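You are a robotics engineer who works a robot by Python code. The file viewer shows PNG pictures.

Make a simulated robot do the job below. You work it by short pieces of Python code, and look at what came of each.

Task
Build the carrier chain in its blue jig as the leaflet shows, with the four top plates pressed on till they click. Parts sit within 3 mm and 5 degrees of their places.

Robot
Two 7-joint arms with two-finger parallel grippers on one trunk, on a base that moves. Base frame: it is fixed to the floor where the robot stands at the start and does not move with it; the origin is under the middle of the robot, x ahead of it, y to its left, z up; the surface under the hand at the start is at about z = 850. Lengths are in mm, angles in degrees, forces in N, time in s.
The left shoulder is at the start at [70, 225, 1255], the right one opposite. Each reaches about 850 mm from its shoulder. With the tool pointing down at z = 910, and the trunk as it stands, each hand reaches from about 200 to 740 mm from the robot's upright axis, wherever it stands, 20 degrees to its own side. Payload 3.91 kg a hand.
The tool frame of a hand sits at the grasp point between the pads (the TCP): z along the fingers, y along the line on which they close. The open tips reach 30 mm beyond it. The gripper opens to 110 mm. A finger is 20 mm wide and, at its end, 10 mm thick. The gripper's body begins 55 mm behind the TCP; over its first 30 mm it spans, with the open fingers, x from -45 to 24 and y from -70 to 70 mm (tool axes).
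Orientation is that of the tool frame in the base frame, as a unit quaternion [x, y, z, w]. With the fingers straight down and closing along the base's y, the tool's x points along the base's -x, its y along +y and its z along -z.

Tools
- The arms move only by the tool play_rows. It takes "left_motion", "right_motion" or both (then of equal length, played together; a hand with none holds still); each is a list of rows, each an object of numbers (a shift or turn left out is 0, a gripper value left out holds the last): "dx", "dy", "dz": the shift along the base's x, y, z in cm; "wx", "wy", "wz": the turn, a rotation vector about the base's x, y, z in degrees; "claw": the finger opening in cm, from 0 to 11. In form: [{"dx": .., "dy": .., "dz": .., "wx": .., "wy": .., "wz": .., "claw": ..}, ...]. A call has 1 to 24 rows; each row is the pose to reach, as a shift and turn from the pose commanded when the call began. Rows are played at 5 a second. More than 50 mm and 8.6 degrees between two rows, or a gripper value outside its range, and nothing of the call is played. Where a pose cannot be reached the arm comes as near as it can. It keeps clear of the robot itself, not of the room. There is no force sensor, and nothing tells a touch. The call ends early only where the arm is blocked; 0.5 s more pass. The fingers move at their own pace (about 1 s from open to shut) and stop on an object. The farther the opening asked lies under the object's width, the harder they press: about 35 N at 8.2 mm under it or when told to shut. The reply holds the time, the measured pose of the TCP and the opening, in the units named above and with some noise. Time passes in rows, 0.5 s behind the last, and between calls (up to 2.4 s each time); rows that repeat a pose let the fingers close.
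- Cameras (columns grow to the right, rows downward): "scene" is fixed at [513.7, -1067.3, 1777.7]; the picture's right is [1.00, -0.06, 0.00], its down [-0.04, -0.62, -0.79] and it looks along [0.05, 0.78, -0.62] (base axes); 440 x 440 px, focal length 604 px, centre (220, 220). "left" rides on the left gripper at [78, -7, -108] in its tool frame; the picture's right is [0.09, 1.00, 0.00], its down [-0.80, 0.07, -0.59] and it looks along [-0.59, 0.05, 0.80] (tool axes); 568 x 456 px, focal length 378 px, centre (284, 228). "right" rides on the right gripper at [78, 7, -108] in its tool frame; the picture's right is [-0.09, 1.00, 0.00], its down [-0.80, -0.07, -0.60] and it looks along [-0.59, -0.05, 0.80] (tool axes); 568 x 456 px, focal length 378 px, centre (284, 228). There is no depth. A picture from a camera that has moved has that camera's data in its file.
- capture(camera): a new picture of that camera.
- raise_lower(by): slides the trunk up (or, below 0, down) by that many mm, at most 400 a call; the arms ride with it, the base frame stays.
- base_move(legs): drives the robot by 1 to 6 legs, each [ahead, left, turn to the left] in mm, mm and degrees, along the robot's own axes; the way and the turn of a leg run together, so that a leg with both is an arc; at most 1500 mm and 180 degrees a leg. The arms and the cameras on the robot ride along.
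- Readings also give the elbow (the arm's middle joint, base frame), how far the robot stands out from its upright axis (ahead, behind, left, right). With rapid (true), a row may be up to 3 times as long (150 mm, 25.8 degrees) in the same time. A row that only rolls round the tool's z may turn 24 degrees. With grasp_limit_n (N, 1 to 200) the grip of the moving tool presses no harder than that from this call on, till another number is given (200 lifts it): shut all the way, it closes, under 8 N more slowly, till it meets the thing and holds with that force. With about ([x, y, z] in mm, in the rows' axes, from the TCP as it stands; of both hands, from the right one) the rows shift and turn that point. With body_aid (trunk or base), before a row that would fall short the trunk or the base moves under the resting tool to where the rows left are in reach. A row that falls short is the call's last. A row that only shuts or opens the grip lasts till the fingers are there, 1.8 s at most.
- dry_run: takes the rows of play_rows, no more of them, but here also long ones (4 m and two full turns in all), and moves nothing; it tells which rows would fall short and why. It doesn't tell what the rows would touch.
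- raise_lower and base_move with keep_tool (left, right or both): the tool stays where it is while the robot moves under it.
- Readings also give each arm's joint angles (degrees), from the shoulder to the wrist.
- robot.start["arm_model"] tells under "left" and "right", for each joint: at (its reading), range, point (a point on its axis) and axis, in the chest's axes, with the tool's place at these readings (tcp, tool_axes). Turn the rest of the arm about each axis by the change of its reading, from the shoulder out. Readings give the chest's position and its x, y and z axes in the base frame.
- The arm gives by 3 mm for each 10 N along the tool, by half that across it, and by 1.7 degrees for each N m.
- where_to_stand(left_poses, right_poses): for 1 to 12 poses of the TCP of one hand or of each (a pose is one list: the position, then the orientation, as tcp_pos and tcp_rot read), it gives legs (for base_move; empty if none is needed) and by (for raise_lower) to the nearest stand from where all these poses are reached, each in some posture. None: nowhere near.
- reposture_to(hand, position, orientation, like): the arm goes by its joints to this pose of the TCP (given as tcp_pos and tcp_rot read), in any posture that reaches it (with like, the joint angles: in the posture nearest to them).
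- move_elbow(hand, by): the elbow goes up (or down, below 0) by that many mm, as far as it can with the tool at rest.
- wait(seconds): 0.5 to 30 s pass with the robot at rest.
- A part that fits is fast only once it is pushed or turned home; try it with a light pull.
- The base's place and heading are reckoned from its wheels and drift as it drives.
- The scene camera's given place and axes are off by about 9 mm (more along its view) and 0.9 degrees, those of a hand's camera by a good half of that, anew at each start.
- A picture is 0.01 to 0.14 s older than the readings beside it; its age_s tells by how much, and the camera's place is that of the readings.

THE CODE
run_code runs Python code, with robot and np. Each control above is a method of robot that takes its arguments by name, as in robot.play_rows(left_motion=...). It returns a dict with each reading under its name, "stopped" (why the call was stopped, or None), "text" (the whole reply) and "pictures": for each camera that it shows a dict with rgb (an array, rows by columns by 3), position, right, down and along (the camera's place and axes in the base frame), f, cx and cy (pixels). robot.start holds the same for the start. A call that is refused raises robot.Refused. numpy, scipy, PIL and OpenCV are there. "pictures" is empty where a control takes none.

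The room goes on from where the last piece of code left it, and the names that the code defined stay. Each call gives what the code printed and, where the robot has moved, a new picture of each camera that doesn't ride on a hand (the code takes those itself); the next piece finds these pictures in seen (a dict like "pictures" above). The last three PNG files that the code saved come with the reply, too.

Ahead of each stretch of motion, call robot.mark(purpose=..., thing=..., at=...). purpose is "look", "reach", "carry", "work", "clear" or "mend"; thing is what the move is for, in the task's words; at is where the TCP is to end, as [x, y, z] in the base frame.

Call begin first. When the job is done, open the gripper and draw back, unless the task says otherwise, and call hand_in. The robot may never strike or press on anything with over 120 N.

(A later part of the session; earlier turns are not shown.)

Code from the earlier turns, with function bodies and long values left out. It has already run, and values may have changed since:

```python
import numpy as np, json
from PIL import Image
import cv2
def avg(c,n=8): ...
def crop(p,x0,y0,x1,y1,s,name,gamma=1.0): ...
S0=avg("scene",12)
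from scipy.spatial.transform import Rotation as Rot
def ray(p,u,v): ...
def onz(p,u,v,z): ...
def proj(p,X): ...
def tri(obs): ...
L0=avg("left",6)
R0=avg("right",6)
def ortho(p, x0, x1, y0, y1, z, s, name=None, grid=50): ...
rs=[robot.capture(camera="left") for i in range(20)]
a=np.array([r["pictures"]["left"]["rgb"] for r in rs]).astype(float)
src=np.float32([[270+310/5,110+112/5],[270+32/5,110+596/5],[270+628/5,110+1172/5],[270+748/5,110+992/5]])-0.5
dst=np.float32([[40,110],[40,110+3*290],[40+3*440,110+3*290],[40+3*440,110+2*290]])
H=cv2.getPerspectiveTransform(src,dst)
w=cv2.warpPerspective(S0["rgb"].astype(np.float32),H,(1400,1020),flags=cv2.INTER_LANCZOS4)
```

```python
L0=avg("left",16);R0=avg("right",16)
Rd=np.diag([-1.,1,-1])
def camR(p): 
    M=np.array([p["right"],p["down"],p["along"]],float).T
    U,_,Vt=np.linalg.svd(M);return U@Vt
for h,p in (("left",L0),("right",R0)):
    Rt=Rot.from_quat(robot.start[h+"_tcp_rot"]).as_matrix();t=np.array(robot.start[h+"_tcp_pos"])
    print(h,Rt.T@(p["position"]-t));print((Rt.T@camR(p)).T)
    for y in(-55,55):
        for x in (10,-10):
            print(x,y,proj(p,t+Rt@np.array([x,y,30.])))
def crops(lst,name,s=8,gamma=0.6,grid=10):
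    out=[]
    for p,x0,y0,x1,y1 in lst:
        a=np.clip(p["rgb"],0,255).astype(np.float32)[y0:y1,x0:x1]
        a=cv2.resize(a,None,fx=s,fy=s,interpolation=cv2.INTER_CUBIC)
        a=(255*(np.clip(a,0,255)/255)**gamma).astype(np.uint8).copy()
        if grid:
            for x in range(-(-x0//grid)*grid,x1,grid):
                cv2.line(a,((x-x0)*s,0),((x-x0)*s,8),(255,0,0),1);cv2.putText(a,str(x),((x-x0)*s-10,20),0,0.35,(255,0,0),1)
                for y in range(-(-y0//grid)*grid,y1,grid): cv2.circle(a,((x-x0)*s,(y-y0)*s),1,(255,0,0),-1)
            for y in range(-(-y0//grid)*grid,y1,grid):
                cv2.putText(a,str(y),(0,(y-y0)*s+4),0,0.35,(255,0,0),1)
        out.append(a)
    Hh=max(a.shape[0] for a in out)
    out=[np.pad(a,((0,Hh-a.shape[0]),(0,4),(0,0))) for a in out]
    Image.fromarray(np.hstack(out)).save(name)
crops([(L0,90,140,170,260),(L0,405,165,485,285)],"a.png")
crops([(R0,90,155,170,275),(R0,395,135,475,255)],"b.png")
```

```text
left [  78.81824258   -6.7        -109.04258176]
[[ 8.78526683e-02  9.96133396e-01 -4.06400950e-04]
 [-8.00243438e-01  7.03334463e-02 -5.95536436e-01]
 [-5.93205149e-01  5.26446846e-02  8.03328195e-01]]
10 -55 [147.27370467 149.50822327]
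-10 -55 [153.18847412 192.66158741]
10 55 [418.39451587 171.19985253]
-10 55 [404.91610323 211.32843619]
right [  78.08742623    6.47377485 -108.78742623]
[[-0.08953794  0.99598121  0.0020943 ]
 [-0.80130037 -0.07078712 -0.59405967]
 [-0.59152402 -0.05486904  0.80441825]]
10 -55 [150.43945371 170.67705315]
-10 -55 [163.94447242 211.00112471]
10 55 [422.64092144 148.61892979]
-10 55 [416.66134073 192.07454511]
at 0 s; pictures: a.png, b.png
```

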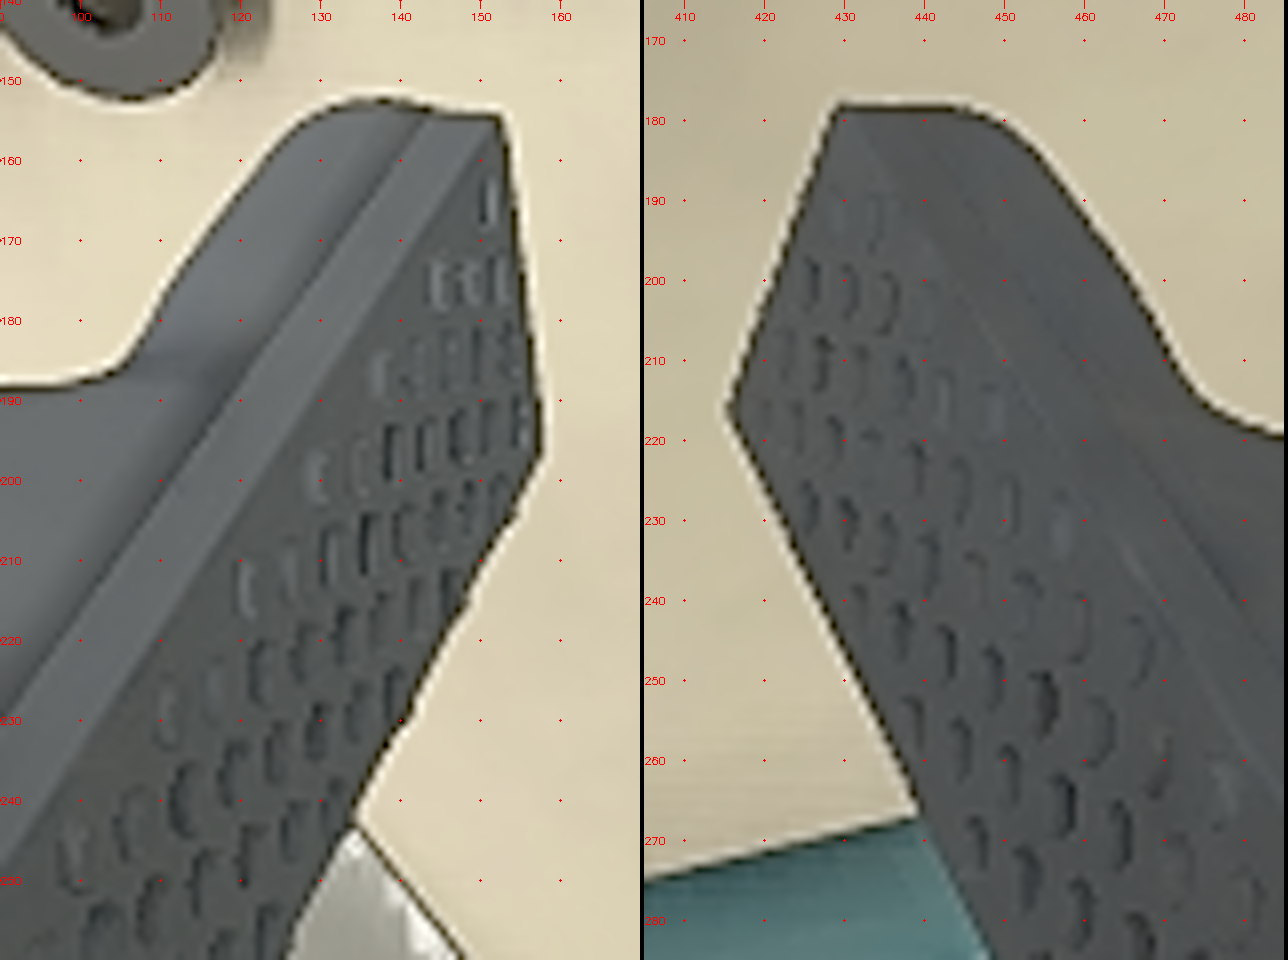

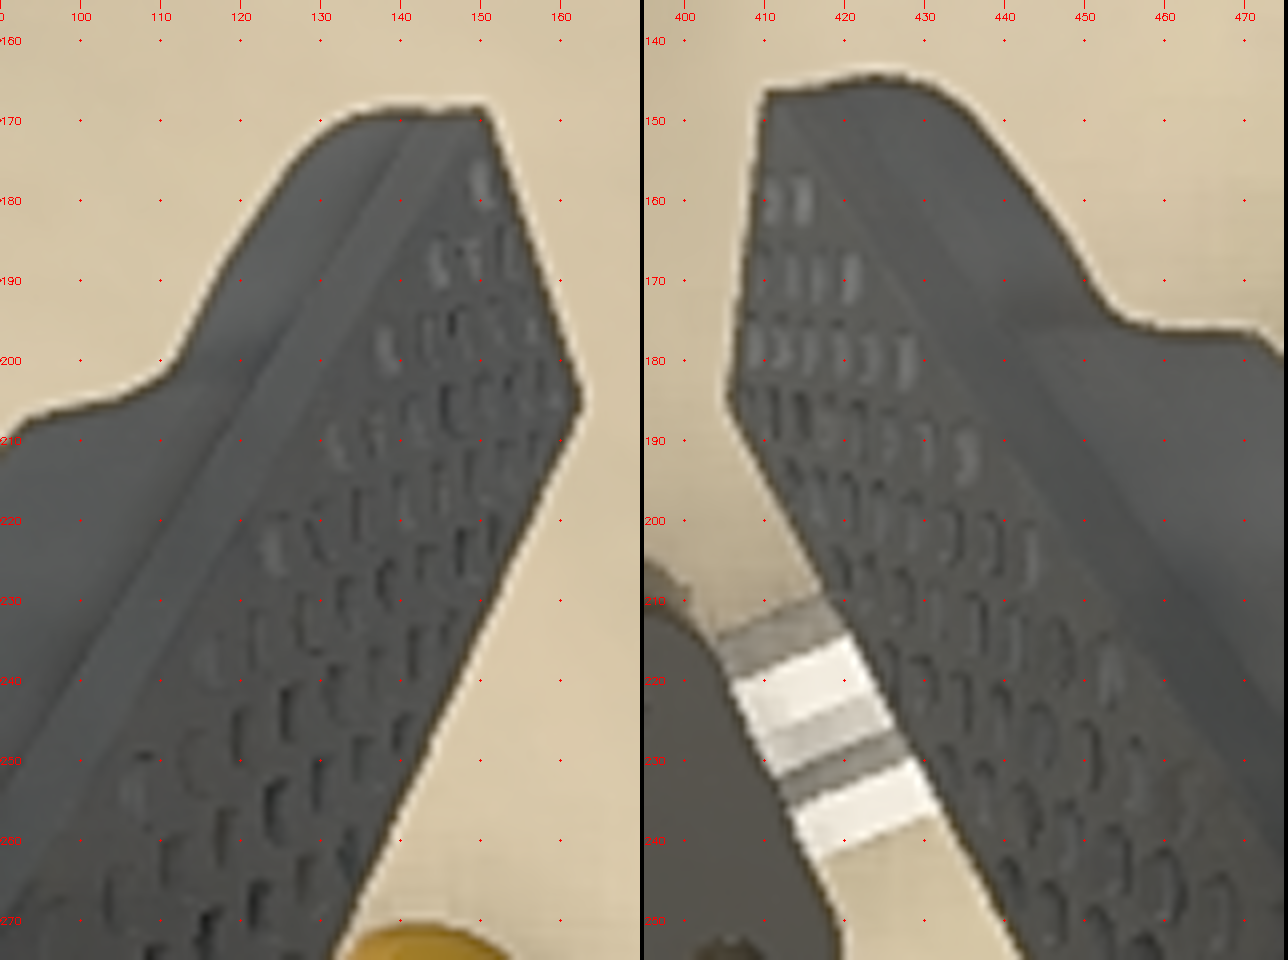

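```python
from scipy.optimize import least_squares
AM=robot.start["arm_model"]
def fk(h,q,full=False):
    m=AM[h];R=np.eye(3);t=np.zeros(3);pts=[];axs=[]
    for i in range(7):
        a=np.array(m["axis"][i]);a=a/np.linalg.norm(a);p=np.array(m["point"][i])
        pts.append(R@p+t);axs.append(R@a)
        Ri=Rot.from_rotvec(a*np.radians(q[i]-m["at"][i])).as_matrix()
        t=R@(p-Ri@p)+t;R=R@Ri
    P=R@np.array(m["tcp"])+t;Rt=R@np.array(m["tool_axes"]).T
    if full: return P,Rt,np.array(pts),np.array(axs)
    return P,Rt
def Rz(a): return Rot.from_euler('z',a,degrees=True).as_matrix()
def Rtool(psi): return Rz(psi)@Rd
def ik(h,P,Rg,q0,it=150):
    m=AM[h];lo,hi=np.array(m["range"]).T;q=np.array(q0,float);mid=(lo+hi)/2
    for k in range(it):
        p,R,pts,axs=fk(h,q,True)
        e=np.r_[(P-p)/300,Rot.from_matrix(Rg@R.T).as_rotvec()]
        J=np.vstack([np.cross(axs,p-pts).T/300,axs.T])
        x=(q-mid)/((hi-lo)/2)
        Ji=J.T@np.linalg.inv(J@J.T+1e-4*np.eye(6))
        dq=Ji@e+(np.eye(7)-Ji@J)@(-0.08*x**5)*(k<it-20)
        n=np.abs(dq).max()
        if n>0.15:dq*=0.15/n
        q=np.clip(q+np.degrees(dq),lo,hi)
    p,R=fk(h,q)
    return q,np.linalg.norm(P-p)+5*np.degrees(Rot.from_matrix(Rg@R.T).magnitude()),np.minimum(q-lo,hi-q).min()
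chest=np.array([5,1.3,1254.8])
def ikw(h,xyz,psi,base,dz=0):
    P=Rz(-base[2])@(np.array(xyz,float)-[base[0],base[1],0])-chest-[0,0,dz]
    return ik(h,P,Rtool(psi-base[2]),AM[h]["at"] if h=="left" else np.array(AM[h]["at"])+[0,0,0,0,0,0,60],it=70)
T={"pin1":(355,490),"pin4":(430,325),"in1":(455,265),"in3":(505,150),"in6":(580,-15),"w1":(605,-70),"r2":(682,-235),"ro1":(650,280),"ro3":(657,180),"ro4":(600,-265),"ro5":(482,-398),"ro6":(800,-315),"j1":(260,255),"j4":(380,-20)}
def test(base,dz,lst):
    print("base",base,dz)
    for h,n,psi in lst:
        q,e,mg=ikw(h,(*T[n],895),psi,base,dz)
        print(h,n,psi,np.round(q),round(e,1),round(mg))
lst=[("left",n,24) for n in("pin1","pin4","in3","in6","ro1","ro3")]+[("left",n,-66) for n in("j1","j4")]+[("right",n,p) for n in("in3","w1","r2","ro5","ro6") for p in (24,-156)]+[("right",n,-66) for n in("j1","j4")]
test((0,0,0),0,lst)
test((40,-90,24),0,lst)
```

```text
base (0, 0, 0) 0
left pin1 24 [-19. 100.  -8. 103. -61.   4. 129.] 0.0 23
left pin4 24 [-60. 129.  28. 108. -50.   7. 163.] 0.0 6
left in3 24 [-66. 147.  51.  94. -57.  11. 172.] 159.6 0
left in6 24 [-66. 147.  65.  78. -66.  11. 172.] 415.7 0
left ro1 24 [-66. 147.  30.  58. -41.  38. 164.] 259.5 0
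left ro3 24 [-66. 147.  39.  60. -47.  32. 170.] 337.1 0
left j1 -66 [-52. 126.  16. 141. -46. -14.  91.] 0.0 3
left j4 -66 [-66. 147.  60. 112. -57.   2. 124.] 318.8 0
right in3 24 [ 107.  -23. -147.   56.  -20.   47. -172.] 154.3 0
right in3 -156 [  87.  -23. -119.   36.  -71.   21.  -46.] 70.7 0
right w1 24 [ 117.  -13. -147.   71.   -2.   49. -172.] 346.6 0
right w1 -156 [  89.    2. -117.   46.  -70.   18.  -67.] 0.0 14
right r2 24 [ 122.    1. -147.   68.   17.   62. -172.] 580.5 0
right r2 -156 [  85.    0. -147.   18.  -50.   57.  -71.] 82.7 0
right ro5 24 [ 148.   31. -147.  111.  -24.   42. -172.] 586.4 0
right ro5 -156 [  92.   63. -112.   86.  -71.    2.  -90.] 0.0 13
right ro6 24 [  82.    3. -147.    3.    0.   89. -172.] 467.7 0
right ro6 -156 [  80.    5. -147.    2.   -0.   77.  -35.] 323.0 0
right j1 -66 [  76.  -23. -100.   64.  -83.   -9. -105.] 177.9 0
right j4 -66 [  98.   13. -118.  107.  -63.    1. -112.] 0.0 21
base (40, -90, 24) 0
left pin1 24 [-66. 138.  25.  81. -44.  24. 129.] 0.1 0
left pin4 24 [-66. 147.  39.  90. -48.  18. 150.] 84.3 0
left in3 24 [-66. 147.  55.  89. -55.  14. 167.] 322.6 0
left in6 24 [-66. 147.  68.  85. -63.   8. 172.] 548.9 0
left ro1 24 [-66. 147.  39.  55. -44.  36. 154.] 495.1 0
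left ro3 24 [-66. 147.  49.  62. -51.  27. 160.] 536.5 0
left j1 -66 [-59. 138.  29. 128. -46.  -3.  72.] 0.0 7
left j4 -66 [-66. 147.  64. 115. -59.  -0. 111.] 400.8 0
right in3 24 [ 110.  -15. -147.   74.  -31.   34. -172.] 15.5 0
right in3 -156 [  91.   -2. -114.   63.  -69.   12.  -22.] 0.0 15
right w1 24 [ 122.   13. -147.   95.  -23.   30. -172.] 253.3 0
right w1 -156 [  93.   36. -114.   85.  -69.    5.  -41.] 0.0 15
right r2 24 [ 135.   30. -147.   96.  -26.   42. -172.] 488.5 0
right r2 -156 [  92.   54. -112.   74.  -70.    7.  -69.] 0.0 14
right ro5 24 [ 104.  106. -121.  117.  -77.  -12. -172.] 438.2 0
right ro5 -156 [  80.  104. -102.  118.  -70.   -8.  -78.] 0.0 14
right ro6 24 [ 170.   20. -147.  124.   -9.   54. -172.] 716.0 0
right ro6 -156 [  84.   28. -147.   17.  -55.   53.  -80.] 7.3 0
right j1 -66 [  80.  -23. -101.   57.  -80.   -4.  -92.] 101.9 0
right j4 -66 [  97.   25. -118.  120.  -65.   -6.  -88.] 0.0 19
at 0 s; pictures: none, as the robot has not moved
```

```python
from scipy.optimize import minimize
def ik2(h,P,Rg,q0,w=0.03):
    m=AM[h];lo,hi=np.array(m["range"]).T;mid=(lo+hi)/2;hr=(hi-lo)/2
    def f(q):
        p,R=fk(h,q);return np.r_[P-p,300*Rot.from_matrix(Rg@R.T).as_rotvec(),w*30*((q-mid)/hr)**5]
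    def jac(q):
        p,R,pts,axs=fk(h,q,True);k=np.pi/180
        return np.vstack([-np.cross(axs,p-pts).T*k,-300*axs.T*k,np.diag(w*30*5*((q-mid)/hr)**4/hr)])
    r=least_squares(f,np.clip(q0,lo+.1,hi-.1),jac,bounds=(lo,hi),max_nfev=60)
    q=r.x;return q,np.linalg.norm(f(q)[:6]),np.minimum(q-lo,hi-q).min()
def ikw(h,xyz,psi,base,dz=0,q0=None):
    P=Rz(-base[2])@(np.array(xyz,float)-[base[0],base[1],0])-chest-[0,0,dz]
    if q0 is None:
        q0=np.array(AM[h]["at"],float)
        q0[6]+= (psi-base[2])*(1 if h=="left" else -1)
    return ik2(h,P,Rtool(psi-base[2]),q0)
def test(base,dz,lst,q0=None):
    print("base",base,dz)
    for h,n,psi in lst:
        q,e,mg=ikw(h,(*T[n],895),psi,base,dz,q0)
        print(h,n,psi,np.round(q),round(e,1),round(mg))
lst=[("left",n,24) for n in("pin1","pin4","in3","in6","ro1","ro3")]+[("left",n,-66) for n in("j1","j4")]+[("right",n,p) for n in("in3","w1","r2","ro5","ro6") for p in (-156,)]+[("right",n,-66) for n in("j1","j4")]
test((0,0,0),0,lst)
test((40,-90,24),0,lst)
def quat(psi): return list(Rot.from_matrix(Rtool(psi)).as_quat())
def pose(n,psi,z=895): return [float(T[n][0]),float(T[n][1]),z]+[float(v) for v in quat(psi)]
print(robot.where_to_stand(left_poses=[pose(n,p) for h,n,p in lst if h=="left"],right_poses=[pose(n,p) for h,n,p in lst if h=="right"])["text"])
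```

```text
base (0, 0, 0) 0
left pin1 24 [-22. 104.  -9. 104. -56.   6. 131.] 0.0 28
left pin4 24 [-58. 130.  26. 108. -48.   8. 164.] 0.0 8
left in3 24 [-66. 147.  42. 100. -48.  15. 172.] 65.8 0
left in6 24 [-66. 147.  50. 101. -43.  14. 172.] 191.7 0
left ro1 24 [-66. 147.  31.  80. -40.  24. 164.] 84.4 0
left ro3 24 [-66. 147.  39.  87. -42.  18. 170.] 120.1 0
left j1 -66 [-52. 126.  17. 141. -47. -14.  91.] 0.0 3
left j4 -66 [-66. 147.  53. 126. -46.   2. 112.] 128.3 0
right in3 -156 [ 77. -23. -90.  32. -82. -10. -60.] 8.9 0
right w1 -156 [  91.    2. -120.   48.  -68.   20.  -64.] 0.0 16
right r2 -156 [  85.    1. -147.   18.  -57.   50.  -79.] 6.4 0
right ro5 -156 [  95.   62. -116.   87.  -69.    4.  -89.] 0.0 15
right ro6 -156 [  83.    7. -147.   13.  -44.   48.  -78.] 99.1 0
right j1 -66 [  68.  -23.  -92.   75.  -84.  -21. -108.] 47.6 0
right j4 -66 [  98.   13. -118.  107.  -63.    1. -112.] 0.0 21
base (40, -90, 24) 0
left pin1 24 [-65. 139.  22.  81. -42.  25. 130.] 0.0 1
left pin4 24 [-66. 147.  36.  96. -46.  16. 150.] 28.3 0
left in3 24 [-66. 147.  49. 109. -45.   9. 164.] 129.3 0
left in6 24 [-66. 147.  56. 115. -40.   7. 172.] 253.5 0
left ro1 24 [-66. 147.  45.  89. -40.  16. 150.] 189.4 0
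left ro3 24 [-66. 147.  49.  97. -40.  12. 156.] 218.4 0
left j1 -66 [-60. 137.  30. 128. -47.  -4.  72.] 0.0 6
left j4 -66 [-66. 147.  55. 131. -45.   1.  93.] 164.8 0
right in3 -156 [  93.   -3. -117.   65.  -66.   15.  -20.] 0.0 18
right w1 -156 [  95.   36. -117.   85.  -66.    7.  -40.] 0.0 18
right r2 -156 [  94.   53. -117.   75.  -68.    8.  -67.] 0.0 16
right ro5 -156 [ 69. 104. -93. 118. -67.  -6. -77.] 0.0 17
right ro6 -156 [  83.   27. -147.   15.  -57.   54.  -82.] 0.4 0
right j1 -66 [ 73. -23. -92.  63. -84. -16. -95.] 22.6 0
right j4 -66 [  98.   24. -119.  120.  -64.   -6.  -87.] 0.0 20
legs: None
by: None
at 0 s; pictures: scene
```

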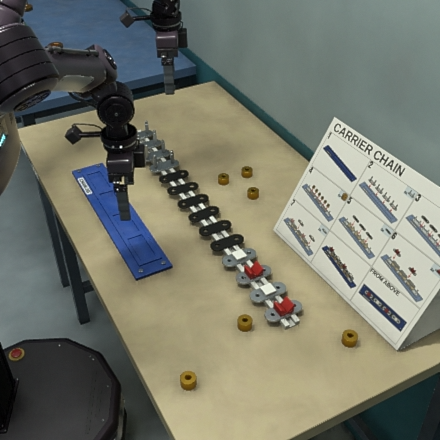

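```python
from scipy.ndimage import map_coordinates, gaussian_filter
def samp(p,uv):
    img=p["rgb"]
    return np.stack([map_coordinates(img[...,c],[uv[...,1]-0.5,uv[...,0]-0.5],order=1,mode='nearest') for c in range(3)],-1)
def edge_search(p,X,N,rng,sign=0,step=0.05,sig_px=0.7,prior=None):
    # X,N: (n,3) points and in-plane normals; returns offsets (mm) and strengths
    s=np.arange(-rng-1.0,rng+1.0+1e-6,step)
    uv=proj(p,X[:,None,:]+N[:,None,:]*s[None,:,None])
    I=samp(p,uv)
    ppm=np.linalg.norm(uv[:,-1]-uv[:,0],axis=1).mean()/(s[-1]-s[0])
    G=gaussian_filter(I,(0,sig_px/ppm/step,0),order=(0,1,0),mode='nearest')/step/ppm
    g=np.linalg.norm(G,axis=2) if sign==0 else sign*G.mean(2)*np.sqrt(3)
    gw=g*np.exp(-0.5*(s/prior)**2) if prior else g.copy()
    pk=np.zeros_like(g,bool);pk[:,1:-1]=(g[:,1:-1]>=g[:,:-2])&(g[:,1:-1]>g[:,2:])
    gw[~pk]=-1;gw[:,np.abs(s)>rng]=-1
    i=gw.argmax(1);n=np.arange(len(X))
    st=np.where(gw[n,i]>0,g[n,i],0)
    c=uv[n,i];Hh,W=p["rgb"].shape[:2]
    st[(c[:,0]<2)|(c[:,0]>W-2)|(c[:,1]<2)|(c[:,1]>Hh-2)]=0
    return s[i],st
def fit_circle(p,C,r,rng=2.0,sign=0,fixr=False,ang=None,n=48):
    C=np.array(C,float)
    a=np.linspace(0,2*np.pi,n,endpoint=False) if ang is None else np.radians(ang)
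    N=np.c_[np.cos(a),np.sin(a),0*a]
    for k,rg in enumerate((rng,rng*0.6,min(rng*0.4,0.8))):
        o,st=edge_search(p,C+r*N,N,rg,sign,prior=rg)
        ok=st>1.5
        if ok.sum()<6: return None
        Pt=(C+(r+o)[:,None]*N)[ok,:2]
        f=lambda x:np.linalg.norm(Pt-x[:2],axis=1)-(r if fixr else x[2])
        x=least_squares(f,[C[0],C[1],r],loss='cauchy',f_scale=0.15).x
        C[:2]=x[:2];r=r if fixr else x[2]
    res=f(x)
    return dict(C=C,r=r,uv=proj(p,C),rms=np.median(np.abs(res)),n=int((np.abs(res)<0.3).sum()),pts=proj(p,np.c_[Pt,np.full(len(Pt),C[2])]))
obs=[] # (view, name, uv, sigma)
Lh={"in1n":(574,31),"in1f":(606,134),"in2n":(461,71),"in2f":(491,173),"in3n":(346,116),"in3f":(392,209),"in4n":(242,159),"in4f":(300,244),"in5n":(148,195),"in5f":(204,278),"in6n":(58,231),"in6f":(118,309)}
for k,(u,v) in Lh.items():
    c=fit_circle(L0,onz(L0,u/2,v/2,866),6,2.0,sign=1);print("L",k,np.round(c["C"],1),round(c["r"],2),round(c["rms"],2),c["n"]);obs.append(("L0",k,c["uv"],0.4))
Rh={"in3n":(220+1152/4,693/4),"in3f":(220+1190/4,845/4),"in5n":(220+676/4,896/4),"in5f":(220+738/4,1023/4),"in6n":(220+467/4,987/4)}
for k,(u,v) in Rh.items():
    c=fit_circle(R0,onz(R0,u,v,866),6,2.0,sign=1);print("R",k,np.round(c["C"],1),round(c["r"],2),round(c["rms"],2),c["n"]);obs.append(("R0",k,c["uv"],0.4))
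for k,(u,v) in {"ro1":(270.5,162.5),"ro2":(288.7,209.5),"ro3":(214.2,208)}.items():
    c=fit_circle(L0,onz(L0,u,v,870),6,2.0,sign=1);print("L",k,np.round(c["C"],1),round(c["r"],2),round(c["rms"],2),c["n"]);obs.append(("L0",k,c["uv"],0.6))
crops([(S0,130,115,200,200),(S0,155,160,255,260)],"a.png",s=8,gamma=0.7)
crops([(S0,65,155,115,205),(S0,125,250,180,290),(S0,210,160,265,205)],"b.png",s=9,gamma=0.8)
```

```text
L in1n [432.  254.5 866. ] 6.52 0.05 47
L in1f [477.7 275.5 866. ] 6.55 0.13 43
L in2n [454.5 200.7 866. ] 6.49 0.06 47
L in2f [501.8 217.  866. ] 6.62 0.11 40
L in3n [480.3 142.6 866. ] 6.48 0.1 43
L in3f [525.8 163.4 866. ] 6.71 0.12 35
L in4n [506.4  86.4 866. ] 6.33 0.08 45
L in4f [550.  111.2 866. ] 6.56 0.1 42
L in5n [529.7  33.2 866. ] 6.26 0.16 37
L in5f [575.7  53.7 866. ] 6.07 0.14 34
L in6n [554.4 -21.5 866. ] 6.09 0.21 34
L in6f [ 5.996e+02 -5.000e-01  8.660e+02] 6.14 0.13 32
R in3n [474.4 126.3 866. ] 5.57 0.18 27
R in3f [518.9 147.1 866. ] 5.65 0.17 26
R in5n [523.5  21.9 866. ] 5.99 0.15 27
R in5f [567.   41.4 866. ] 5.67 0.17 24
R in6n [547.6 -30.6 866. ] 6.0 0.2 24
L ro1 [586.1 248.5 870. ] 6.38 0.15 39
L ro2 [651.2 276.6 870. ] 6.15 0.13 31
L ro3 [657.9 180.  870. ] 6.19 0.12 27
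at 0 s; pictures: a.png, b.png
```

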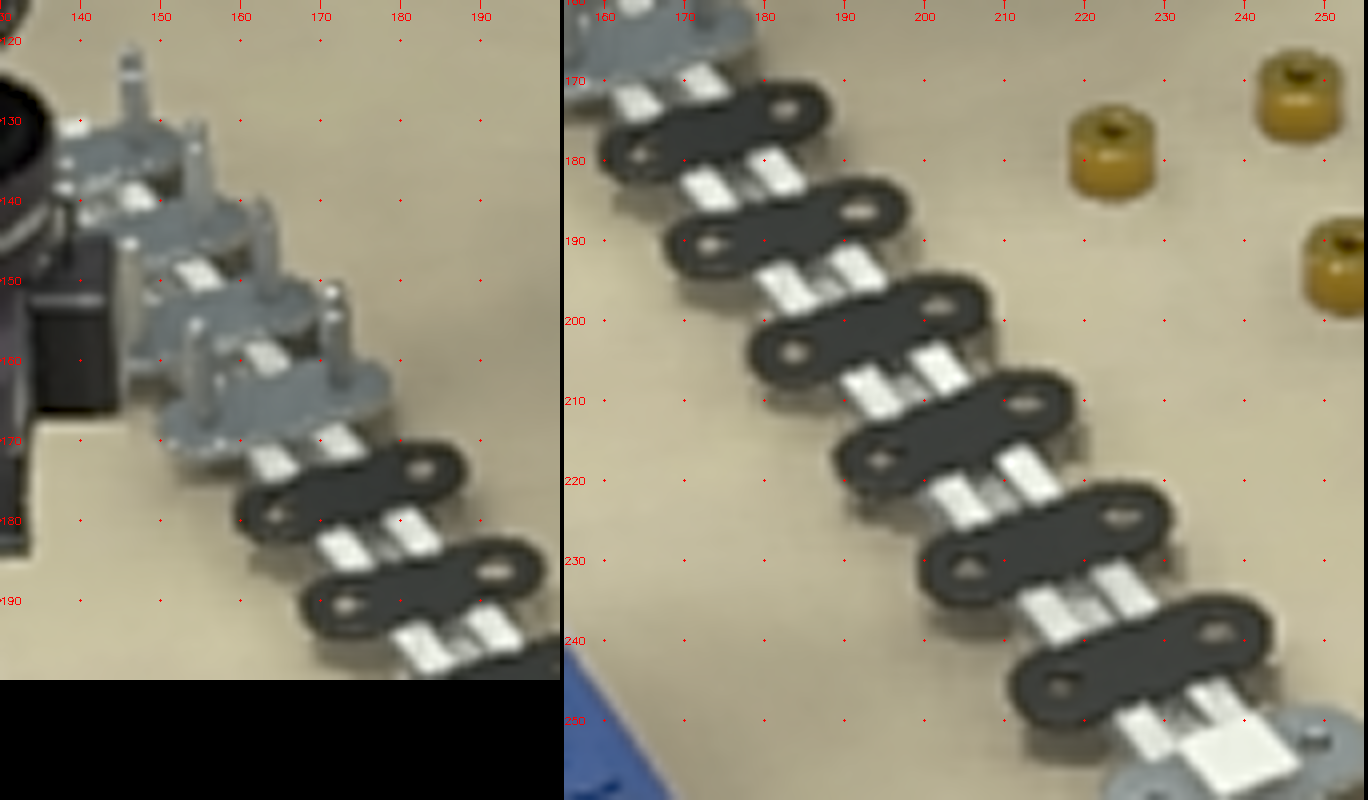

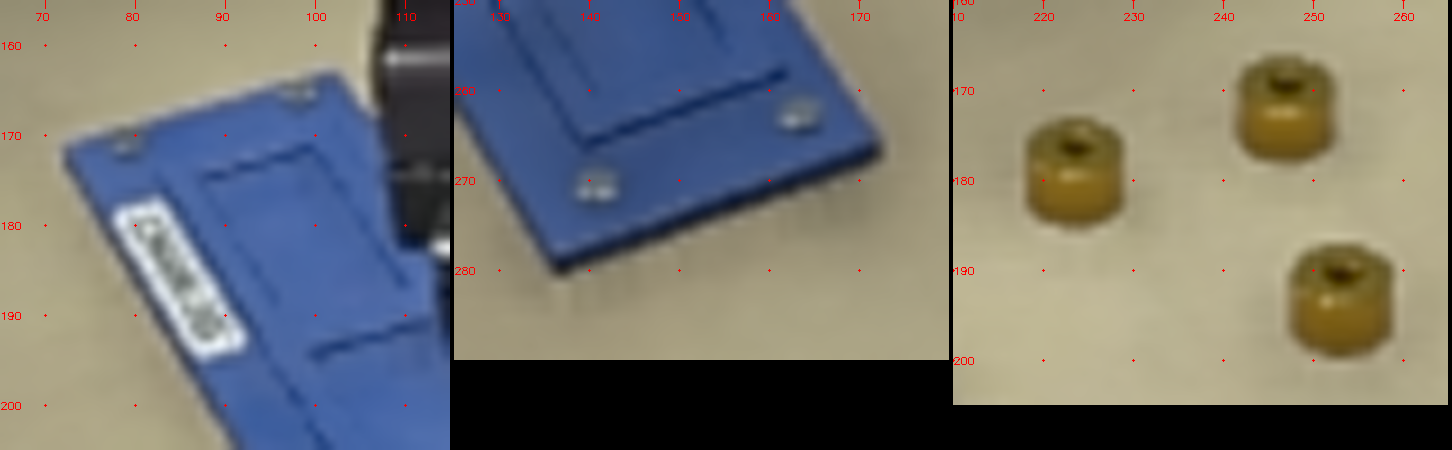

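```python
So={"in1n":(164.5,178.8),"in1f":(182.6,173.0),"in2n":(173.1,189.9),"in2f":(191.9,185.7),"in3n":(183.8,203.4),"in3f":(201.9,197.5),"in4n":(194.5,216.8),"in4f":(212.5,209.8),"in5n":(205.6,230.4),"in5f":(224.6,223.9),"in6n":(217.3,245.2),"in6f":(236.5,238.4),
"ro1":(223.5,176.4),"ro2":(246.8,169.4),"ro3":(253,190.4),"bn":(140.6,270.2),"bf":(163.1,262.2),"cn":(136.6,278.4),"cf":(172.7,265.6)}
for k,v in So.items(): obs.append(("S0",k,np.array(v),0.4))
for k,v in {"bn":(253.3,91.8),"bf":(285,143.8),"cn":(229.3,79.5),"cf":(281.3,161.8)}.items(): obs.append(("R0",k,np.array(v),0.5))
def nomext(h):
    s=1 if h=="left" else -1
    t=np.radians(36.51)
    R0_=np.array([[0,1,0],[-np.cos(t),0,-np.sin(t)],[-np.sin(t),0,np.cos(t)]]).T
    return Rz(-5*s)@R0_, Rz(-5*s)@np.array([78.5,0,-108.4])
def toolpose(p,h):
    Rc,tc=nomext(h);Rt=camR(p)@Rc.T;return Rt,np.array(p["position"])-Rt@tc
def corr(p,c):
    R=camR(p);R2=R@Rot.from_rotvec(np.radians(c[3:6])).as_matrix()
    q=dict(p);q["position"]=np.array(p["position"])+R@c[:3];q["right"],q["down"],q["along"]=R2.T
    return q
def toolcam(h,c):
    Rc,tc=nomext(h);return corr(dict(position=tc,right=Rc[:,0],down=Rc[:,1],along=Rc[:,2],f=378.2,cx=284.,cy=228.),c)
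fing={"left":[((1,-1),(152.7,154.3)),((-1,-1),(158.1,196.5)),((1,1),(429.0,177.8)),((-1,1),(415.3,215.8))],
"right":[((1,-1),(150.7,168.3)),((-1,-1),(163.0,205.8)),((1,1),(409.9,146.1)),((-1,1),(405.2,185.5))]}
names=sorted({o[1] for o in obs});V={"S0":S0,"L0":L0,"R0":R0}
X0={n:onz(S0,*So[n],866)-[16,20,0] for n in names}
def res0(x):
    C={"S0":x[:6],"L0":x[6:12],"R0":x[12:18]};hw=x[18];Pn=dict(zip(names,x[19:].reshape(-1,3)))
    cam={k:corr(V[k],C[k]) for k in V};r=[]
    for v,n,uv,s in obs: r+=list((proj(cam[v],Pn[n])-uv)/s)
    for h,k in (("left","L0"),("right","R0")):
        tc=toolcam(h,C[k])
        for (a,b),uv in fing[h]: r+=list((proj(tc,[a*hw,b*55,30])-uv)/0.5)
    r+=list((proj(cam["S0"],[369.3,-135.2,1036.4])-[125.2,220.4])/0.7)+list((proj(cam["S0"],[459.8,188,1137.9])-[170.2,94.0])/0.7)
    r+=list(x[:3]/6)+list(x[3:6]/0.6)+list(x[6:9]/3)+list(x[9:12]/0.35)+list(x[12:15]/3)+list(x[15:18]/0.35)+[(hw-10)/0.5]
    zi=np.array([Pn[n][2] for n in names if n.startswith("in")]);r+=list((zi-zi.mean())/0.2)
    zi=np.array([Pn[n][2] for n in names if n.startswith("ro")]);r+=list((zi-zi.mean())/0.2)
    return np.array(r)
sol=least_squares(res0,np.r_[np.zeros(18),10,np.concatenate([X0[n] for n in names])],loss='soft_l1')
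x=sol.x;np.set_printoptions(suppress=True,precision=2,linewidth=160)
print(x[:18].reshape(3,6),x[18],sol.cost);P0=dict(zip(names,x[19:].reshape(-1,3)))
for n in names: print(n,P0[n])
print(sol.fun[2*len(obs):2*len(obs)+20])
CS,CL,CR=x[:6].copy(),x[6:12].copy(),x[12:18].copy()
Sc=corr(S0,CS);Lc=corr(L0,CL);Rc0=corr(R0,CR)
print([round(np.linalg.norm(P0[f"in{i}n"]-P0[f"in{i}f"]),2) for i in range(1,7)])
print(toolpose(L0,"left"),toolpose(R0,"right"))
```

```text
[[-8.32  0.64  0.79 -0.66 -0.4   0.2 ]
 [-2.32 -2.19  2.47  0.07 -0.18 -0.23]
 [-0.21  3.25 -7.46  0.1   0.55  0.4 ]] 9.533355264847772 14.539565514930805
bf [431.14 -71.9  861.07]
bn [382.5  -94.3  861.07]
cf [452.07 -77.16 854.33]
cn [ 372.76 -113.41  854.67]
in1f [477.11 271.16 863.49]
in1n [431.43 250.13 863.46]
in2f [501.32 212.78 863.47]
in2n [453.92 196.52 863.49]
in3f [525.67 159.41 863.53]
in3n [479.96 138.19 863.43]
in4f [549.79 107.07 863.47]
in4n [506.09  82.24 863.49]
in5f [575.61  49.36 863.45]
in5n [529.79  28.87 863.49]
in6f [599.87  -4.8  863.47]
in6n [554.46 -25.79 863.5 ]
ro1 [585.65 244.33 866.84]
ro2 [650.32 272.53 866.85]
ro3 [657.3  176.05 866.86]
[ 0.15  0.54 -0.01 -0.49  0.14 -0.83 -0.25  0.67 -0.07 -0.05 -0.07 -0.64  0.01  0.12 -0.    0.73 -0.11 -0.93 -1.23  0.55]
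[np.float64(50.29), np.float64(50.11), np.float64(50.4), np.float64(50.26), np.float64(50.2), np.float64(50.03)]
(array([[-1., -0., -0.],
       [-0.,  1.,  0.],
       [ 0.,  0., -1.]]), array([ 459.25,  253.25, 1168.6 ])) (array([[-1.,  0., -0.],
       [ 0.,  1.,  0.],
       [ 0.,  0., -1.]]), array([ 369.26,  -70.97, 1066.7 ]))
at 0 s; pictures: none, as the robot has not moved
```

```python
W={}
for i in range(1,7):
    a,b=P0[f"in{i}n"],P0[f"in{i}f"];W[f"in{i}"]=(a+b)/2;print(i,W[f"in{i}"],np.degrees(np.arctan2(*(b-a)[1::-1])))
for k in("ro1","ro2","ro3"):W[k]=P0[k]
for k,uv in {"ro4":(170+375/5,200+599/5),"ro5":(170+91/5,200+886/5),"ro6":(170+900/5,200+676/5)}.items(): W[k]=onz(Sc,*uv,867);print(k,W[k])
for k,(a,b) in {"w1":((296,302),(394,263)),"r1":((368,387),(468,349)),"w2":((437,477),(540,437)),"r2":((513,572),(620,528))}.items():
    a=onz(Sc,170+a[0]/5,200+a[1]/5,864);b=onz(Sc,170+b[0]/5,200+b[1]/5,864);W[k]=(a+b)/2;print(k,W[k],np.linalg.norm(b-a),np.degrees(np.arctan2(*(b-a)[1::-1])))
d=(W["in1"]-W["in6"])/5;print(d,np.linalg.norm(d),np.degrees(np.arctan2(-d[0],d[1])))
for i in range(4): W[f"pin{4-i}"]=W["in1"]+d*(i+1)
print(W["pin1"],W["pin4"])
print("pin bases",onz(Sc,155.3,167.3,863),onz(Sc,172.3,162.2,863),onz(Sc,146.8,132,863))
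bl1,bl2=onz(Sc,79,170.5,860),onz(Sc,97.8,165,860);print(bl1,bl2)
e=(bl1+bl2-P0["bn"]-P0["bf"])/2;print(np.linalg.norm(e),np.degrees(np.arctan2(-e[0],e[1])))
pk=[onz(Rc0,220+a/4,b/4,857.5) for a,b in((277,350),(676,119),(736,292),(357,498),(741,78),(801,260),(1255,10))]
print(np.array(pk),np.linalg.norm(pk[0]-pk[1]),np.linalg.norm(pk[1]-pk[2]),np.linalg.norm(pk[0]-pk[4]))
uj=e/np.linalg.norm(e);uj[2]=0
for i in range(4): W[f"j{4-i}"]=np.mean(pk[:4],0)+100*i*uj
print(W["j1"],W["j4"])
print("leaflet",onz(Sc,270+15/5,110+600/5,849),onz(Sc,270+640/5,110+1205/5,849))
print("table edge",onz(Sc,19,130,849),onz(Sc,172,438,849),onz(Sc,214,81.5,849))
ortho(Sc,150,950,-550,600,863,1.2,"a.png");
```

```text
1 [454.27 260.64 863.47] 24.71661482488607
2 [477.62 204.65 863.48] 18.934516384180732
3 [502.82 148.8  863.48] 24.907105518970962
4 [527.94  94.66 863.48] 29.605902012327203
5 [552.7   39.12 863.47] 24.09517658429754
6 [577.17 -15.3  863.49] 24.809565044875402
ro4 [ 596.7  -258.12  867.  ]
ro5 [ 481.3  -388.65  867.  ]
ro6 [ 795.94 -310.74  867.  ]
w1 [600.88 -67.71 864.  ] 51.320186885975914 26.4713494087057
r1 [ 627.85 -124.62  864.  ] 50.116166180777356 24.35479800524249
w2 [ 651.86 -179.97  864.  ] 50.21228573828293 23.903356459001184
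r2 [ 677.13 -234.24  864.  ] 51.194788603863756 24.234318223511693
[-24.58  55.19  -0.  ] 60.4135253520921 24.006344815132604
[355.96 481.39 863.47] [429.7  315.83 863.47]
pin bases [404.78 305.31 863.  ] [450.67 327.12 863.  ] [375.27 493.81 863.  ]
[199.03 308.69 860.  ] [247.17 332.07 860.  ]
443.342634585893 24.481825699542608
[[382.85 -64.09 857.5 ]
 [346.43  16.24 857.5 ]
 [379.82  31.05 857.5 ]
 [416.49 -48.89 857.5 ]
 [340.45  28.09 857.5 ]
 [374.72  43.66 857.5 ]
 [337.66 123.01 857.5 ]] 88.19996917875376 36.528063204954485 101.45931306683781
[257.07 256.6  857.5 ] [381.4  -16.42 857.5 ]
leaflet [691.4  37.  849. ] [ 884.77 -340.47  849.  ]
table edge [-12.32 557.   849.  ] [ 451.21 -497.5   849.  ] [591.18 839.21 849.  ]
at 0 s; pictures: a.png
```

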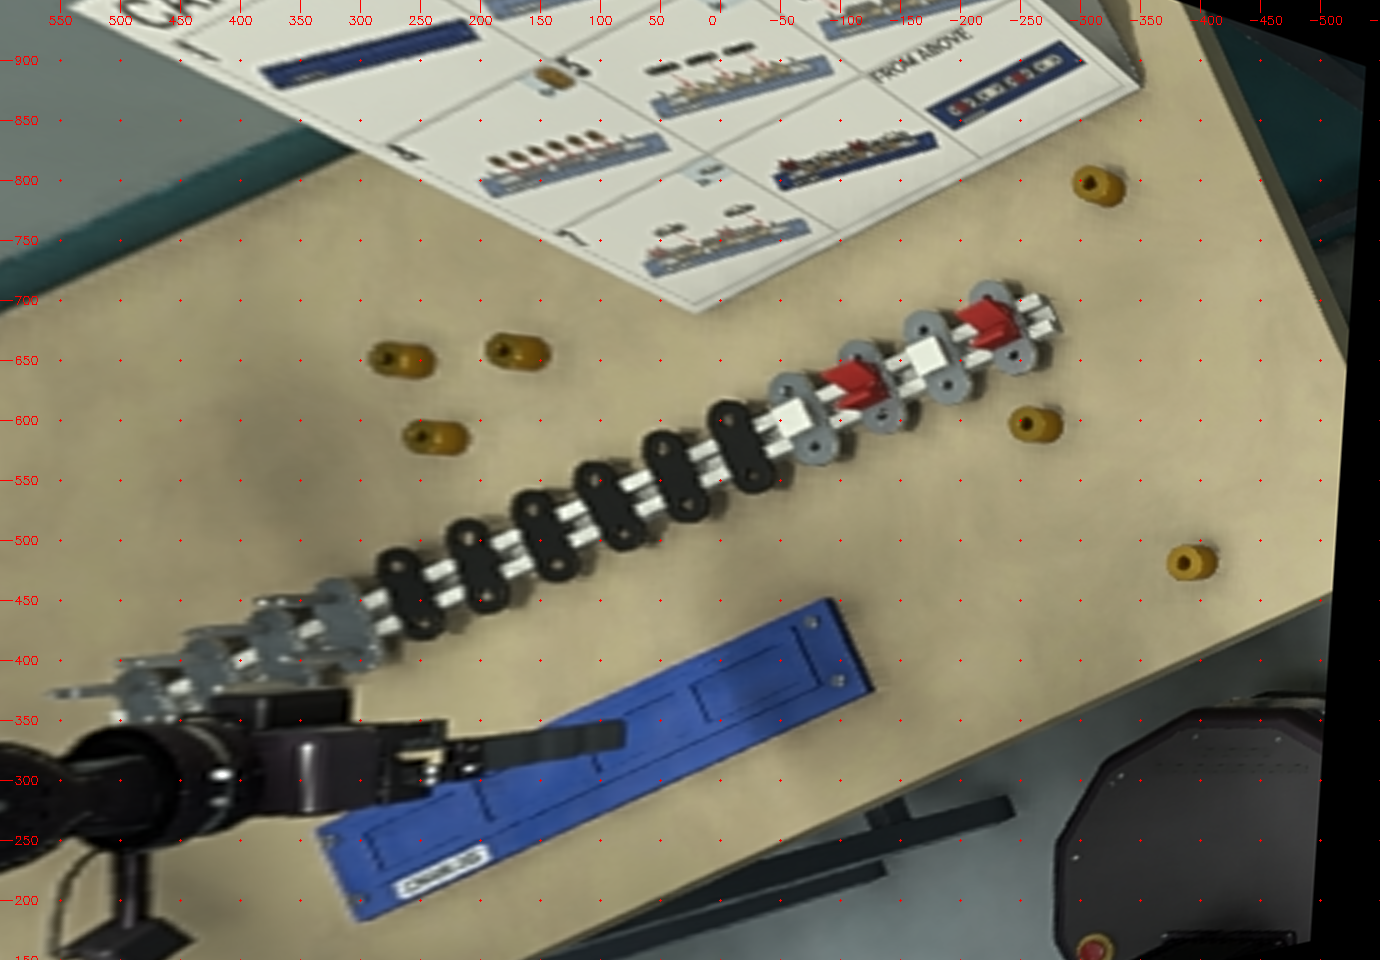

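```python
import itertools,time
tasks=[("pin1",-156,890),("pin1",-156,950),("pin4",-156,890),("ro2",-156,880),("ro2",-120,940),("in6",-156,950),("r2",-156,890),("ro5",-120,880),("ro5",-120,950),("ro6",-120,880),("ro6",-120,930),("j1",-66,885),("j1",-66,980),("j4",-66,885),("j4",-66,980),("j3",-66,980)]
qh=np.array([95,30,-117,85,-66,7,-40.])
def ev(base,dz,tasks=tasks,verbose=False):
    worst=0;mm=99
    for n,psi,z in tasks:
        q,e,mg=ikw("right",(W[n][0],W[n][1],z),psi,base,dz,qh)
        if verbose:print(n,psi,z,np.round(q),round(e,1),round(mg))
        worst=max(worst,e);mm=min(mm,mg)
    return round(worst,1),round(mm,1)
t0=time.time()
for base in [(0,0,45),(20,10,45),(0,0,55),(20,10,55),(20,-10,55),(20,-20,65)]:
    for dz in(0,-40):
        print(base,dz,ev(base,dz))
print(time.time()-t0)
ev((20,0,50),0,verbose=True)
```

```text
(0, 0, 45) 0 (np.float64(17.2), np.float64(0.0))
(0, 0, 45) -40 (np.float64(27.7), np.float64(0.0))
(20, 10, 45) 0 (np.float64(34.8), np.float64(0.0))
(20, 10, 45) -40 (np.float64(46.1), np.float64(0.0))
(0, 0, 55) 0 (np.float64(40.6), np.float64(0.0))
(0, 0, 55) -40 (np.float64(78.0), np.float64(0.0))
(20, 10, 55) 0 (np.float64(57.7), np.float64(0.0))
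(20, 10, 55) -40 (np.float64(89.7), np.float64(0.0))
(20, -10, 55) 0 (np.float64(57.5), np.float64(0.0))
(20, -10, 55) -40 (np.float64(74.5), np.float64(0.0))
(20, -20, 65) 0 (np.float64(66.4), np.float64(0.0))
(20, -20, 65) -40 (np.float64(115.6), np.float64(0.0))
15.04512882232666
pin1 -156 890 [  88.  -20. -132.   31.  -64.   34.   -4.] 0.0 3
pin1 -156 950 [  97.  -17. -128.   39.  -68.   35.   -3.] 0.0 6
pin4 -156 890 [  95.   23. -117.   86.  -65.    6.   -0.] 0.0 19
ro2 -156 880 [  89.   28. -117.   49.  -68.   17.  -40.] 0.0 16
ro2 -120 940 [  98.   30. -123.   55.  -70.   22.  -72.] 0.0 14
in6 -156 950 [  6.  98. -20. 115. -74.   2. -41.] 0.0 10
r2 -156 890 [ 60. 104. -90.  83. -62.  10. -82.] 0.0 22
ro5 -120 880 [  49.  134. -115.  106.  -30.   14. -127.] 0.0 13
ro5 -120 950 [  22.  140. -105.  113.  -13.   24. -117.] 0.0 7
ro6 -120 880 [  71.   71. -129.   18.  -56.   50. -134.] 0.0 16
ro6 -120 930 [  84.   72. -135.   18.  -68.   46. -145.] 0.0 12
j1 -66 885 [  96.   12. -118.  111.  -63.   -3.  -58.] 0.0 21
j1 -66 980 [ 115.   13. -116.  119.  -61.   12.  -51.] 0.0 23
j4 -66 885 [  -9.   90.  -25.  143.  -68.  -26. -106.] 0.0 1
j4 -66 980 [ 137.   87. -147.  144.  -84.   -2.  -98.] 44.6 0
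j3 -66 980 [  97.   60. -102.  144.  -84.   -1.  -70.] 18.6 0
at 0 s; pictures: none, as the robot has not moved
```

```python
vv=np.array([np.cos(np.radians(24.3)),np.sin(np.radians(24.3)),0]);uu=np.array([-vv[1],vv[0],0])
t1=[("pin1",-156,890),("pin1",-156,950),("pin4",-156,950),("in3",-156,950),("ro2",-156,880),("ro2",-110,940),("ro3",-110,880),("j1",-66,885),("j1",-66,970),("j2",-66,970),("j3",-66,970),("j4",-66,885),("j4",-66,970)]
t2=[("in4",-156,890),("in6",-156,950),("r2",-156,890),("ro5",-110,880),("ro5",-110,950),("ro6",-110,880),("ro6",-110,930),("j1",-66,905),("j1",-66,970),("j3",-66,970),("j4",-66,905),("j4",-66,970)]
def B(v,u,th): p=v*vv+u*uu;return (round(p[0]),round(p[1]),th)
for v,u,th in [(0,200,35),(0,240,35),(-30,200,45),(20,240,24),(0,160,35),(-20,150,40)]:
    print(1,v,u,th,B(v,u,th),ev(B(v,u,th),0,t1))
for v,u,th in [(0,-80,35),(-20,-100,40),(-30,-100,45),(-20,-130,45),(-20,-70,40)]:
    print(2,v,u,th,B(v,u,th),ev(B(v,u,th),0,t2))
ev(B(0,200,35),0,t1,True);ev(B(-20,-100,40),0,t2,True)
```

```text
1 0 200 35 (-82, 182, 35) (np.float64(14.6), np.float64(0.0))
1 0 240 35 (-99, 219, 35) (np.float64(0.1), np.float64(2.9))
1 -30 200 45 (-110, 170, 45) (np.float64(0.0), np.float64(0.1))
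1 20 240 24 (-81, 227, 24) (np.float64(12.1), np.float64(0.0))
1 0 160 35 (-66, 146, 35) (np.float64(0.0), np.float64(0.9))
1 -20 150 40 (-80, 128, 40) (np.float64(0.9), np.float64(0.0))
2 0 -80 35 (33, -73, 35) (np.float64(0.0), np.float64(7.6))
2 -20 -100 40 (23, -99, 40) (np.float64(0.0), np.float64(9.0))
2 -30 -100 45 (14, -103, 45) (np.float64(0.0), np.float64(6.8))
2 -20 -130 45 (35, -127, 45) (np.float64(0.0), np.float64(8.1))
2 -20 -70 40 (11, -72, 40) (np.float64(0.0), np.float64(6.5))
pin1 -156 890 [  93.    3. -118.   68.  -66.   13.  -12.] 0.0 18
pin1 -156 950 [ 103.    3. -120.   74.  -65.   21.   -8.] 0.0 19
pin4 -156 950 [ 106.   35. -121.   97.  -67.   11.  -19.] 0.0 17
in3 -156 950 [ 110.   64. -124.   99.  -73.    6.  -45.] 0.0 11
ro2 -156 880 [  84.   14. -139.   20.  -61.   43.  -58.] 0.0 8
ro2 -110 940 [  92.   18. -133.   27.  -70.   38. -110.] 0.0 14
ro3 -110 880 [  86.   34. -119.   36.  -68.   23. -117.] 0.0 16
j1 -66 885 [  94.   38. -119.  126.  -66.  -12.  -84.] 0.0 18
j1 -66 970 [ 114.   38. -120.  135.  -67.    3.  -77.] 0.0 9
j2 -66 970 [ 117.   65. -126.  141.  -75.   -1.  -96.] 0.0 3
j3 -66 970 [ 139.   87. -147.  137.  -84.   -4. -120.] 14.6 0
j4 -66 885 [  51.  103.  -81.  124.  -61.   -8. -150.] 0.0 20
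j4 -66 970 [  22.  120.  -46.  132.  -57.    7. -142.] 0.0 12
in4 -156 890 [  95.   32. -117.   88.  -66.    5.  -18.] 0.0 18
in6 -156 950 [ 108.   53. -123.  100.  -70.    8.  -29.] 0.0 14
r2 -156 890 [  89.   79. -108.   83.  -71.    2.  -70.] 0.0 13
ro5 -110 880 [  60.  122. -100.  120.  -51.   -3. -125.] 0.0 24
ro5 -110 950 [  49.  131.  -83.  126.  -54.    7. -121.] 0.0 16
ro6 -110 880 [  84.   56. -123.   29.  -66.   30. -139.] 0.0 18
ro6 -110 930 [  94.   60. -126.   35.  -72.   27. -141.] 0.0 12
j1 -66 905 [  95.  -13. -113.   77.  -67.   10.  -73.] 0.0 10
j1 -66 970 [ 107.  -12. -113.   83.  -66.   20.  -68.] 0.0 11
j3 -66 970 [ 113.   24. -118.  123.  -63.    8.  -68.] 0.0 21
j4 -66 905 [  99.   46. -120.  129.  -68.  -10.  -85.] 0.0 15
j4 -66 970 [ 114.   46. -122.  135.  -69.    3.  -79.] 0.0 9
at 0 s; pictures: none, as the robot has not moved
```

```python
t1=[("pin1",-156,890),("pin1",-156,950),("pin4",-156,950),("in3",-156,950),("ro1",-110,880),("ro3",-110,880),("ro2",-140,880),("j1",-66,885),("j1",-66,960),("j2",-66,960),("j3",-66,960),("j4",-66,885),("j4",-66,960)]
def Bs(sv,su,th):
    p=sv*vv+su*uu-Rz(th)@[70,-225,0];return (round(p[0]),round(p[1]),th)
for sv,su,th in [(80,0,30),(90,0,30),(90,0,24),(90,-30,30),(95,-20,35)]:
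    print(sv,su,th,Bs(sv,su,th),ev(Bs(sv,su,th),0,t1))
ev(Bs(90,0,30),0,t1,True)
def dry(base,seq,dz=0):
    t0=np.array([369.3,-70.97,1066.7]);rows=[]
    for n,psi,z in seq:
        P=Rz(-base[2])@(np.array([W[n][0],W[n][1],z-dz])-[base[0],base[1],0]);d=(P-t0)/10
        rows.append(dict(dx=d[0],dy=d[1],dz=d[2],wz=psi-base[2]))
    return robot.dry_run(right_motion=rows)["text"]
print(dry(Bs(90,0,30),[("j1",-66,1000),("pin4",-140,950),("pin4",-156,890),("pin4",-156,950),("j4",-66,950),("j4",-66,885),("j4",-66,950),("pin3",-156,950),("pin3",-156,890),("j3",-66,950),("j3",-66,885),("pin2",-156,950),("j2",-66,950),("j2",-66,885),("pin1",-156,950),("pin1",-156,890),("j1",-66,950),("j1",-66,885)][:11]))
```

```text
80 0 30 (-100, 193, 30) (np.float64(17.2), np.float64(0.0))
90 0 30 (-91, 197, 30) (np.float64(10.0), np.float64(0.0))
90 0 24 (-73, 214, 24) (np.float64(10.3), np.float64(0.0))
90 -30 30 (-79, 170, 30) (np.float64(10.1), np.float64(0.0))
95 -20 35 (-92, 165, 35) (np.float64(6.2), np.float64(0.0))
pin1 -156 890 [  92.   -3. -117.   63.  -66.   14.  -16.] 0.0 18
pin1 -156 950 [ 102.   -2. -120.   69.  -66.   22.  -12.] 0.0 18
pin4 -156 950 [ 106.   30. -121.   92.  -67.   13.  -22.] 0.0 17
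in3 -156 950 [ 108.   56. -123.   94.  -71.    9.  -47.] 0.0 13
ro1 -110 880 [  90.   28. -119.   52.  -66.   17. -103.] 0.0 18
ro3 -110 880 [  84.   19. -135.   21.  -63.   40. -116.] 0.0 12
ro2 -140 880 [  83.    7. -147.   16.  -55.   50.  -70.] 10.0 0
j1 -66 885 [  95.   35. -119.  124.  -66.  -11.  -89.] 0.0 18
j1 -66 960 [ 111.   35. -120.  131.  -66.    3.  -82.] 0.0 13
j2 -66 960 [ 114.   60. -124.  136.  -73.   -1. -101.] 0.0 8
j3 -66 960 [ 110.   86. -118.  134.  -83.   -4. -127.] 0.0 1
j4 -66 885 [  35.   97.  -62.  119.  -64.   -8. -152.] 0.0 20
j4 -66 960 [  18.  109.  -37.  126.  -65.    5. -146.] 0.1 18
every row is in reach
at 0 s; pictures: scene
```

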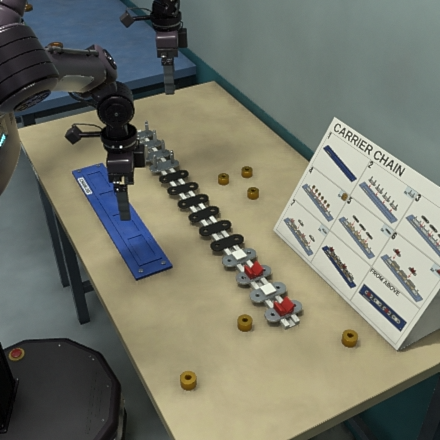

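```python
t1b=[t for t in t1 if t[0] not in("ro2",)]
for sv,su,th,dz in [(85,-30,30,0),(85,-30,36,0),(95,-40,36,0),(95,-40,36,30),(100,-60,40,0),(100,-60,40,30),(85,-50,40,0)]:
    print(sv,su,th,dz,Bs(sv,su,th),ev(Bs(sv,su,th),dz,t1b))
b=Bs(85,-40,34);print(b)
ev(b,0,t1,True)
for tilt in(6,10):
    Rg=Rz(-b[2])@Rot.from_rotvec(-np.radians(tilt)*uu).as_matrix()@Rtool(-156)
    P=Rz(-b[2])@(np.array([*W["ro2"][:2],882])-[b[0],b[1],0])-chest
    print(tilt,Rg[:,2],ik2("right",P,Rg,qh))
print(dry(b,[("j1",-66,1000),("pin4",-140,950),("pin1",-156,950),("pin1",-156,890),("pin1",-156,950),("j4",-66,960),("j4",-66,885),("j3",-66,960),("j2",-66,960),("ro3",-110,940),("ro3",-110,880),("ro2",-110,880)]))
```

```text
85 -30 30 0 (-83, 167, 30) (np.float64(0.1), np.float64(5.0))
85 -30 36 0 (-99, 149, 36) (np.float64(0.0), np.float64(1.1))
95 -40 36 0 (-86, 144, 36) (np.float64(0.0), np.float64(1.6))
95 -40 36 30 (-86, 144, 36) (np.float64(0.0), np.float64(5.9))
100 -60 40 0 (-82, 114, 40) (np.float64(0.0), np.float64(1.6))
100 -60 40 30 (-82, 114, 40) (np.float64(0.0), np.float64(5.9))
85 -50 40 0 (-100, 117, 40) (np.float64(0.0), np.float64(1.2))
(-90, 146, 34)
pin1 -156 890 [  90.   -8. -118.   51.  -68.   18.  -18.] 0.0 15
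pin1 -156 950 [ 100.   -6. -121.   58.  -67.   25.  -13.] 0.0 17
pin4 -156 950 [ 105.   27. -121.   88.  -67.   14.  -20.] 0.0 17
in3 -156 950 [ 108.   55. -123.   94.  -71.    9.  -42.] 0.0 13
ro1 -110 880 [  89.   27. -118.   49.  -67.   17. -100.] 0.0 17
ro3 -110 880 [  84.   20. -134.   21.  -64.   39. -113.] 0.0 13
ro2 -140 880 [  83.    8. -147.   16.  -54.   50.  -66.] 13.8 0
j1 -66 885 [  95.   30. -119.  119.  -65.   -8.  -84.] 0.0 19
j1 -66 960 [ 111.   30. -119.  126.  -65.    5.  -78.] 0.0 18
j2 -66 960 [ 113.   54. -123.  134.  -71.   -0.  -94.] 0.0 10
j3 -66 960 [ 115.   80. -124.  135.  -80.   -4. -117.] 0.0 4
j4 -66 885 [  28.   96.  -55.  122.  -65.  -10. -144.] 0.0 19
j4 -66 960 [  18.  107.  -35.  129.  -67.    3. -138.] 0.0 15
6 [ 0.1  -0.02 -0.99] (array([  83.85,   10.13, -137.19,   19.06,  -56.4 ,   38.55,  -53.74]), np.float64(0.026211784120731153), np.float64(9.807076571036816))
10 [ 0.17 -0.03 -0.98] (array([  82.84,   17.51, -111.74,   25.68,  -63.42,   14.19,  -65.15]), np.float64(0.0038614914244912354), np.float64(20.57737232199147))
right hand would fall short: row 6, 7, 12 (row 6: joint 5 at its end (1 is at the shoulder); short by 51.0 mm and 9.0 degrees; another posture of the arm reaches the last pose; with body_aid the robot looks for a place from which the rows are in reach)
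at 0 s; pictures: scene
```

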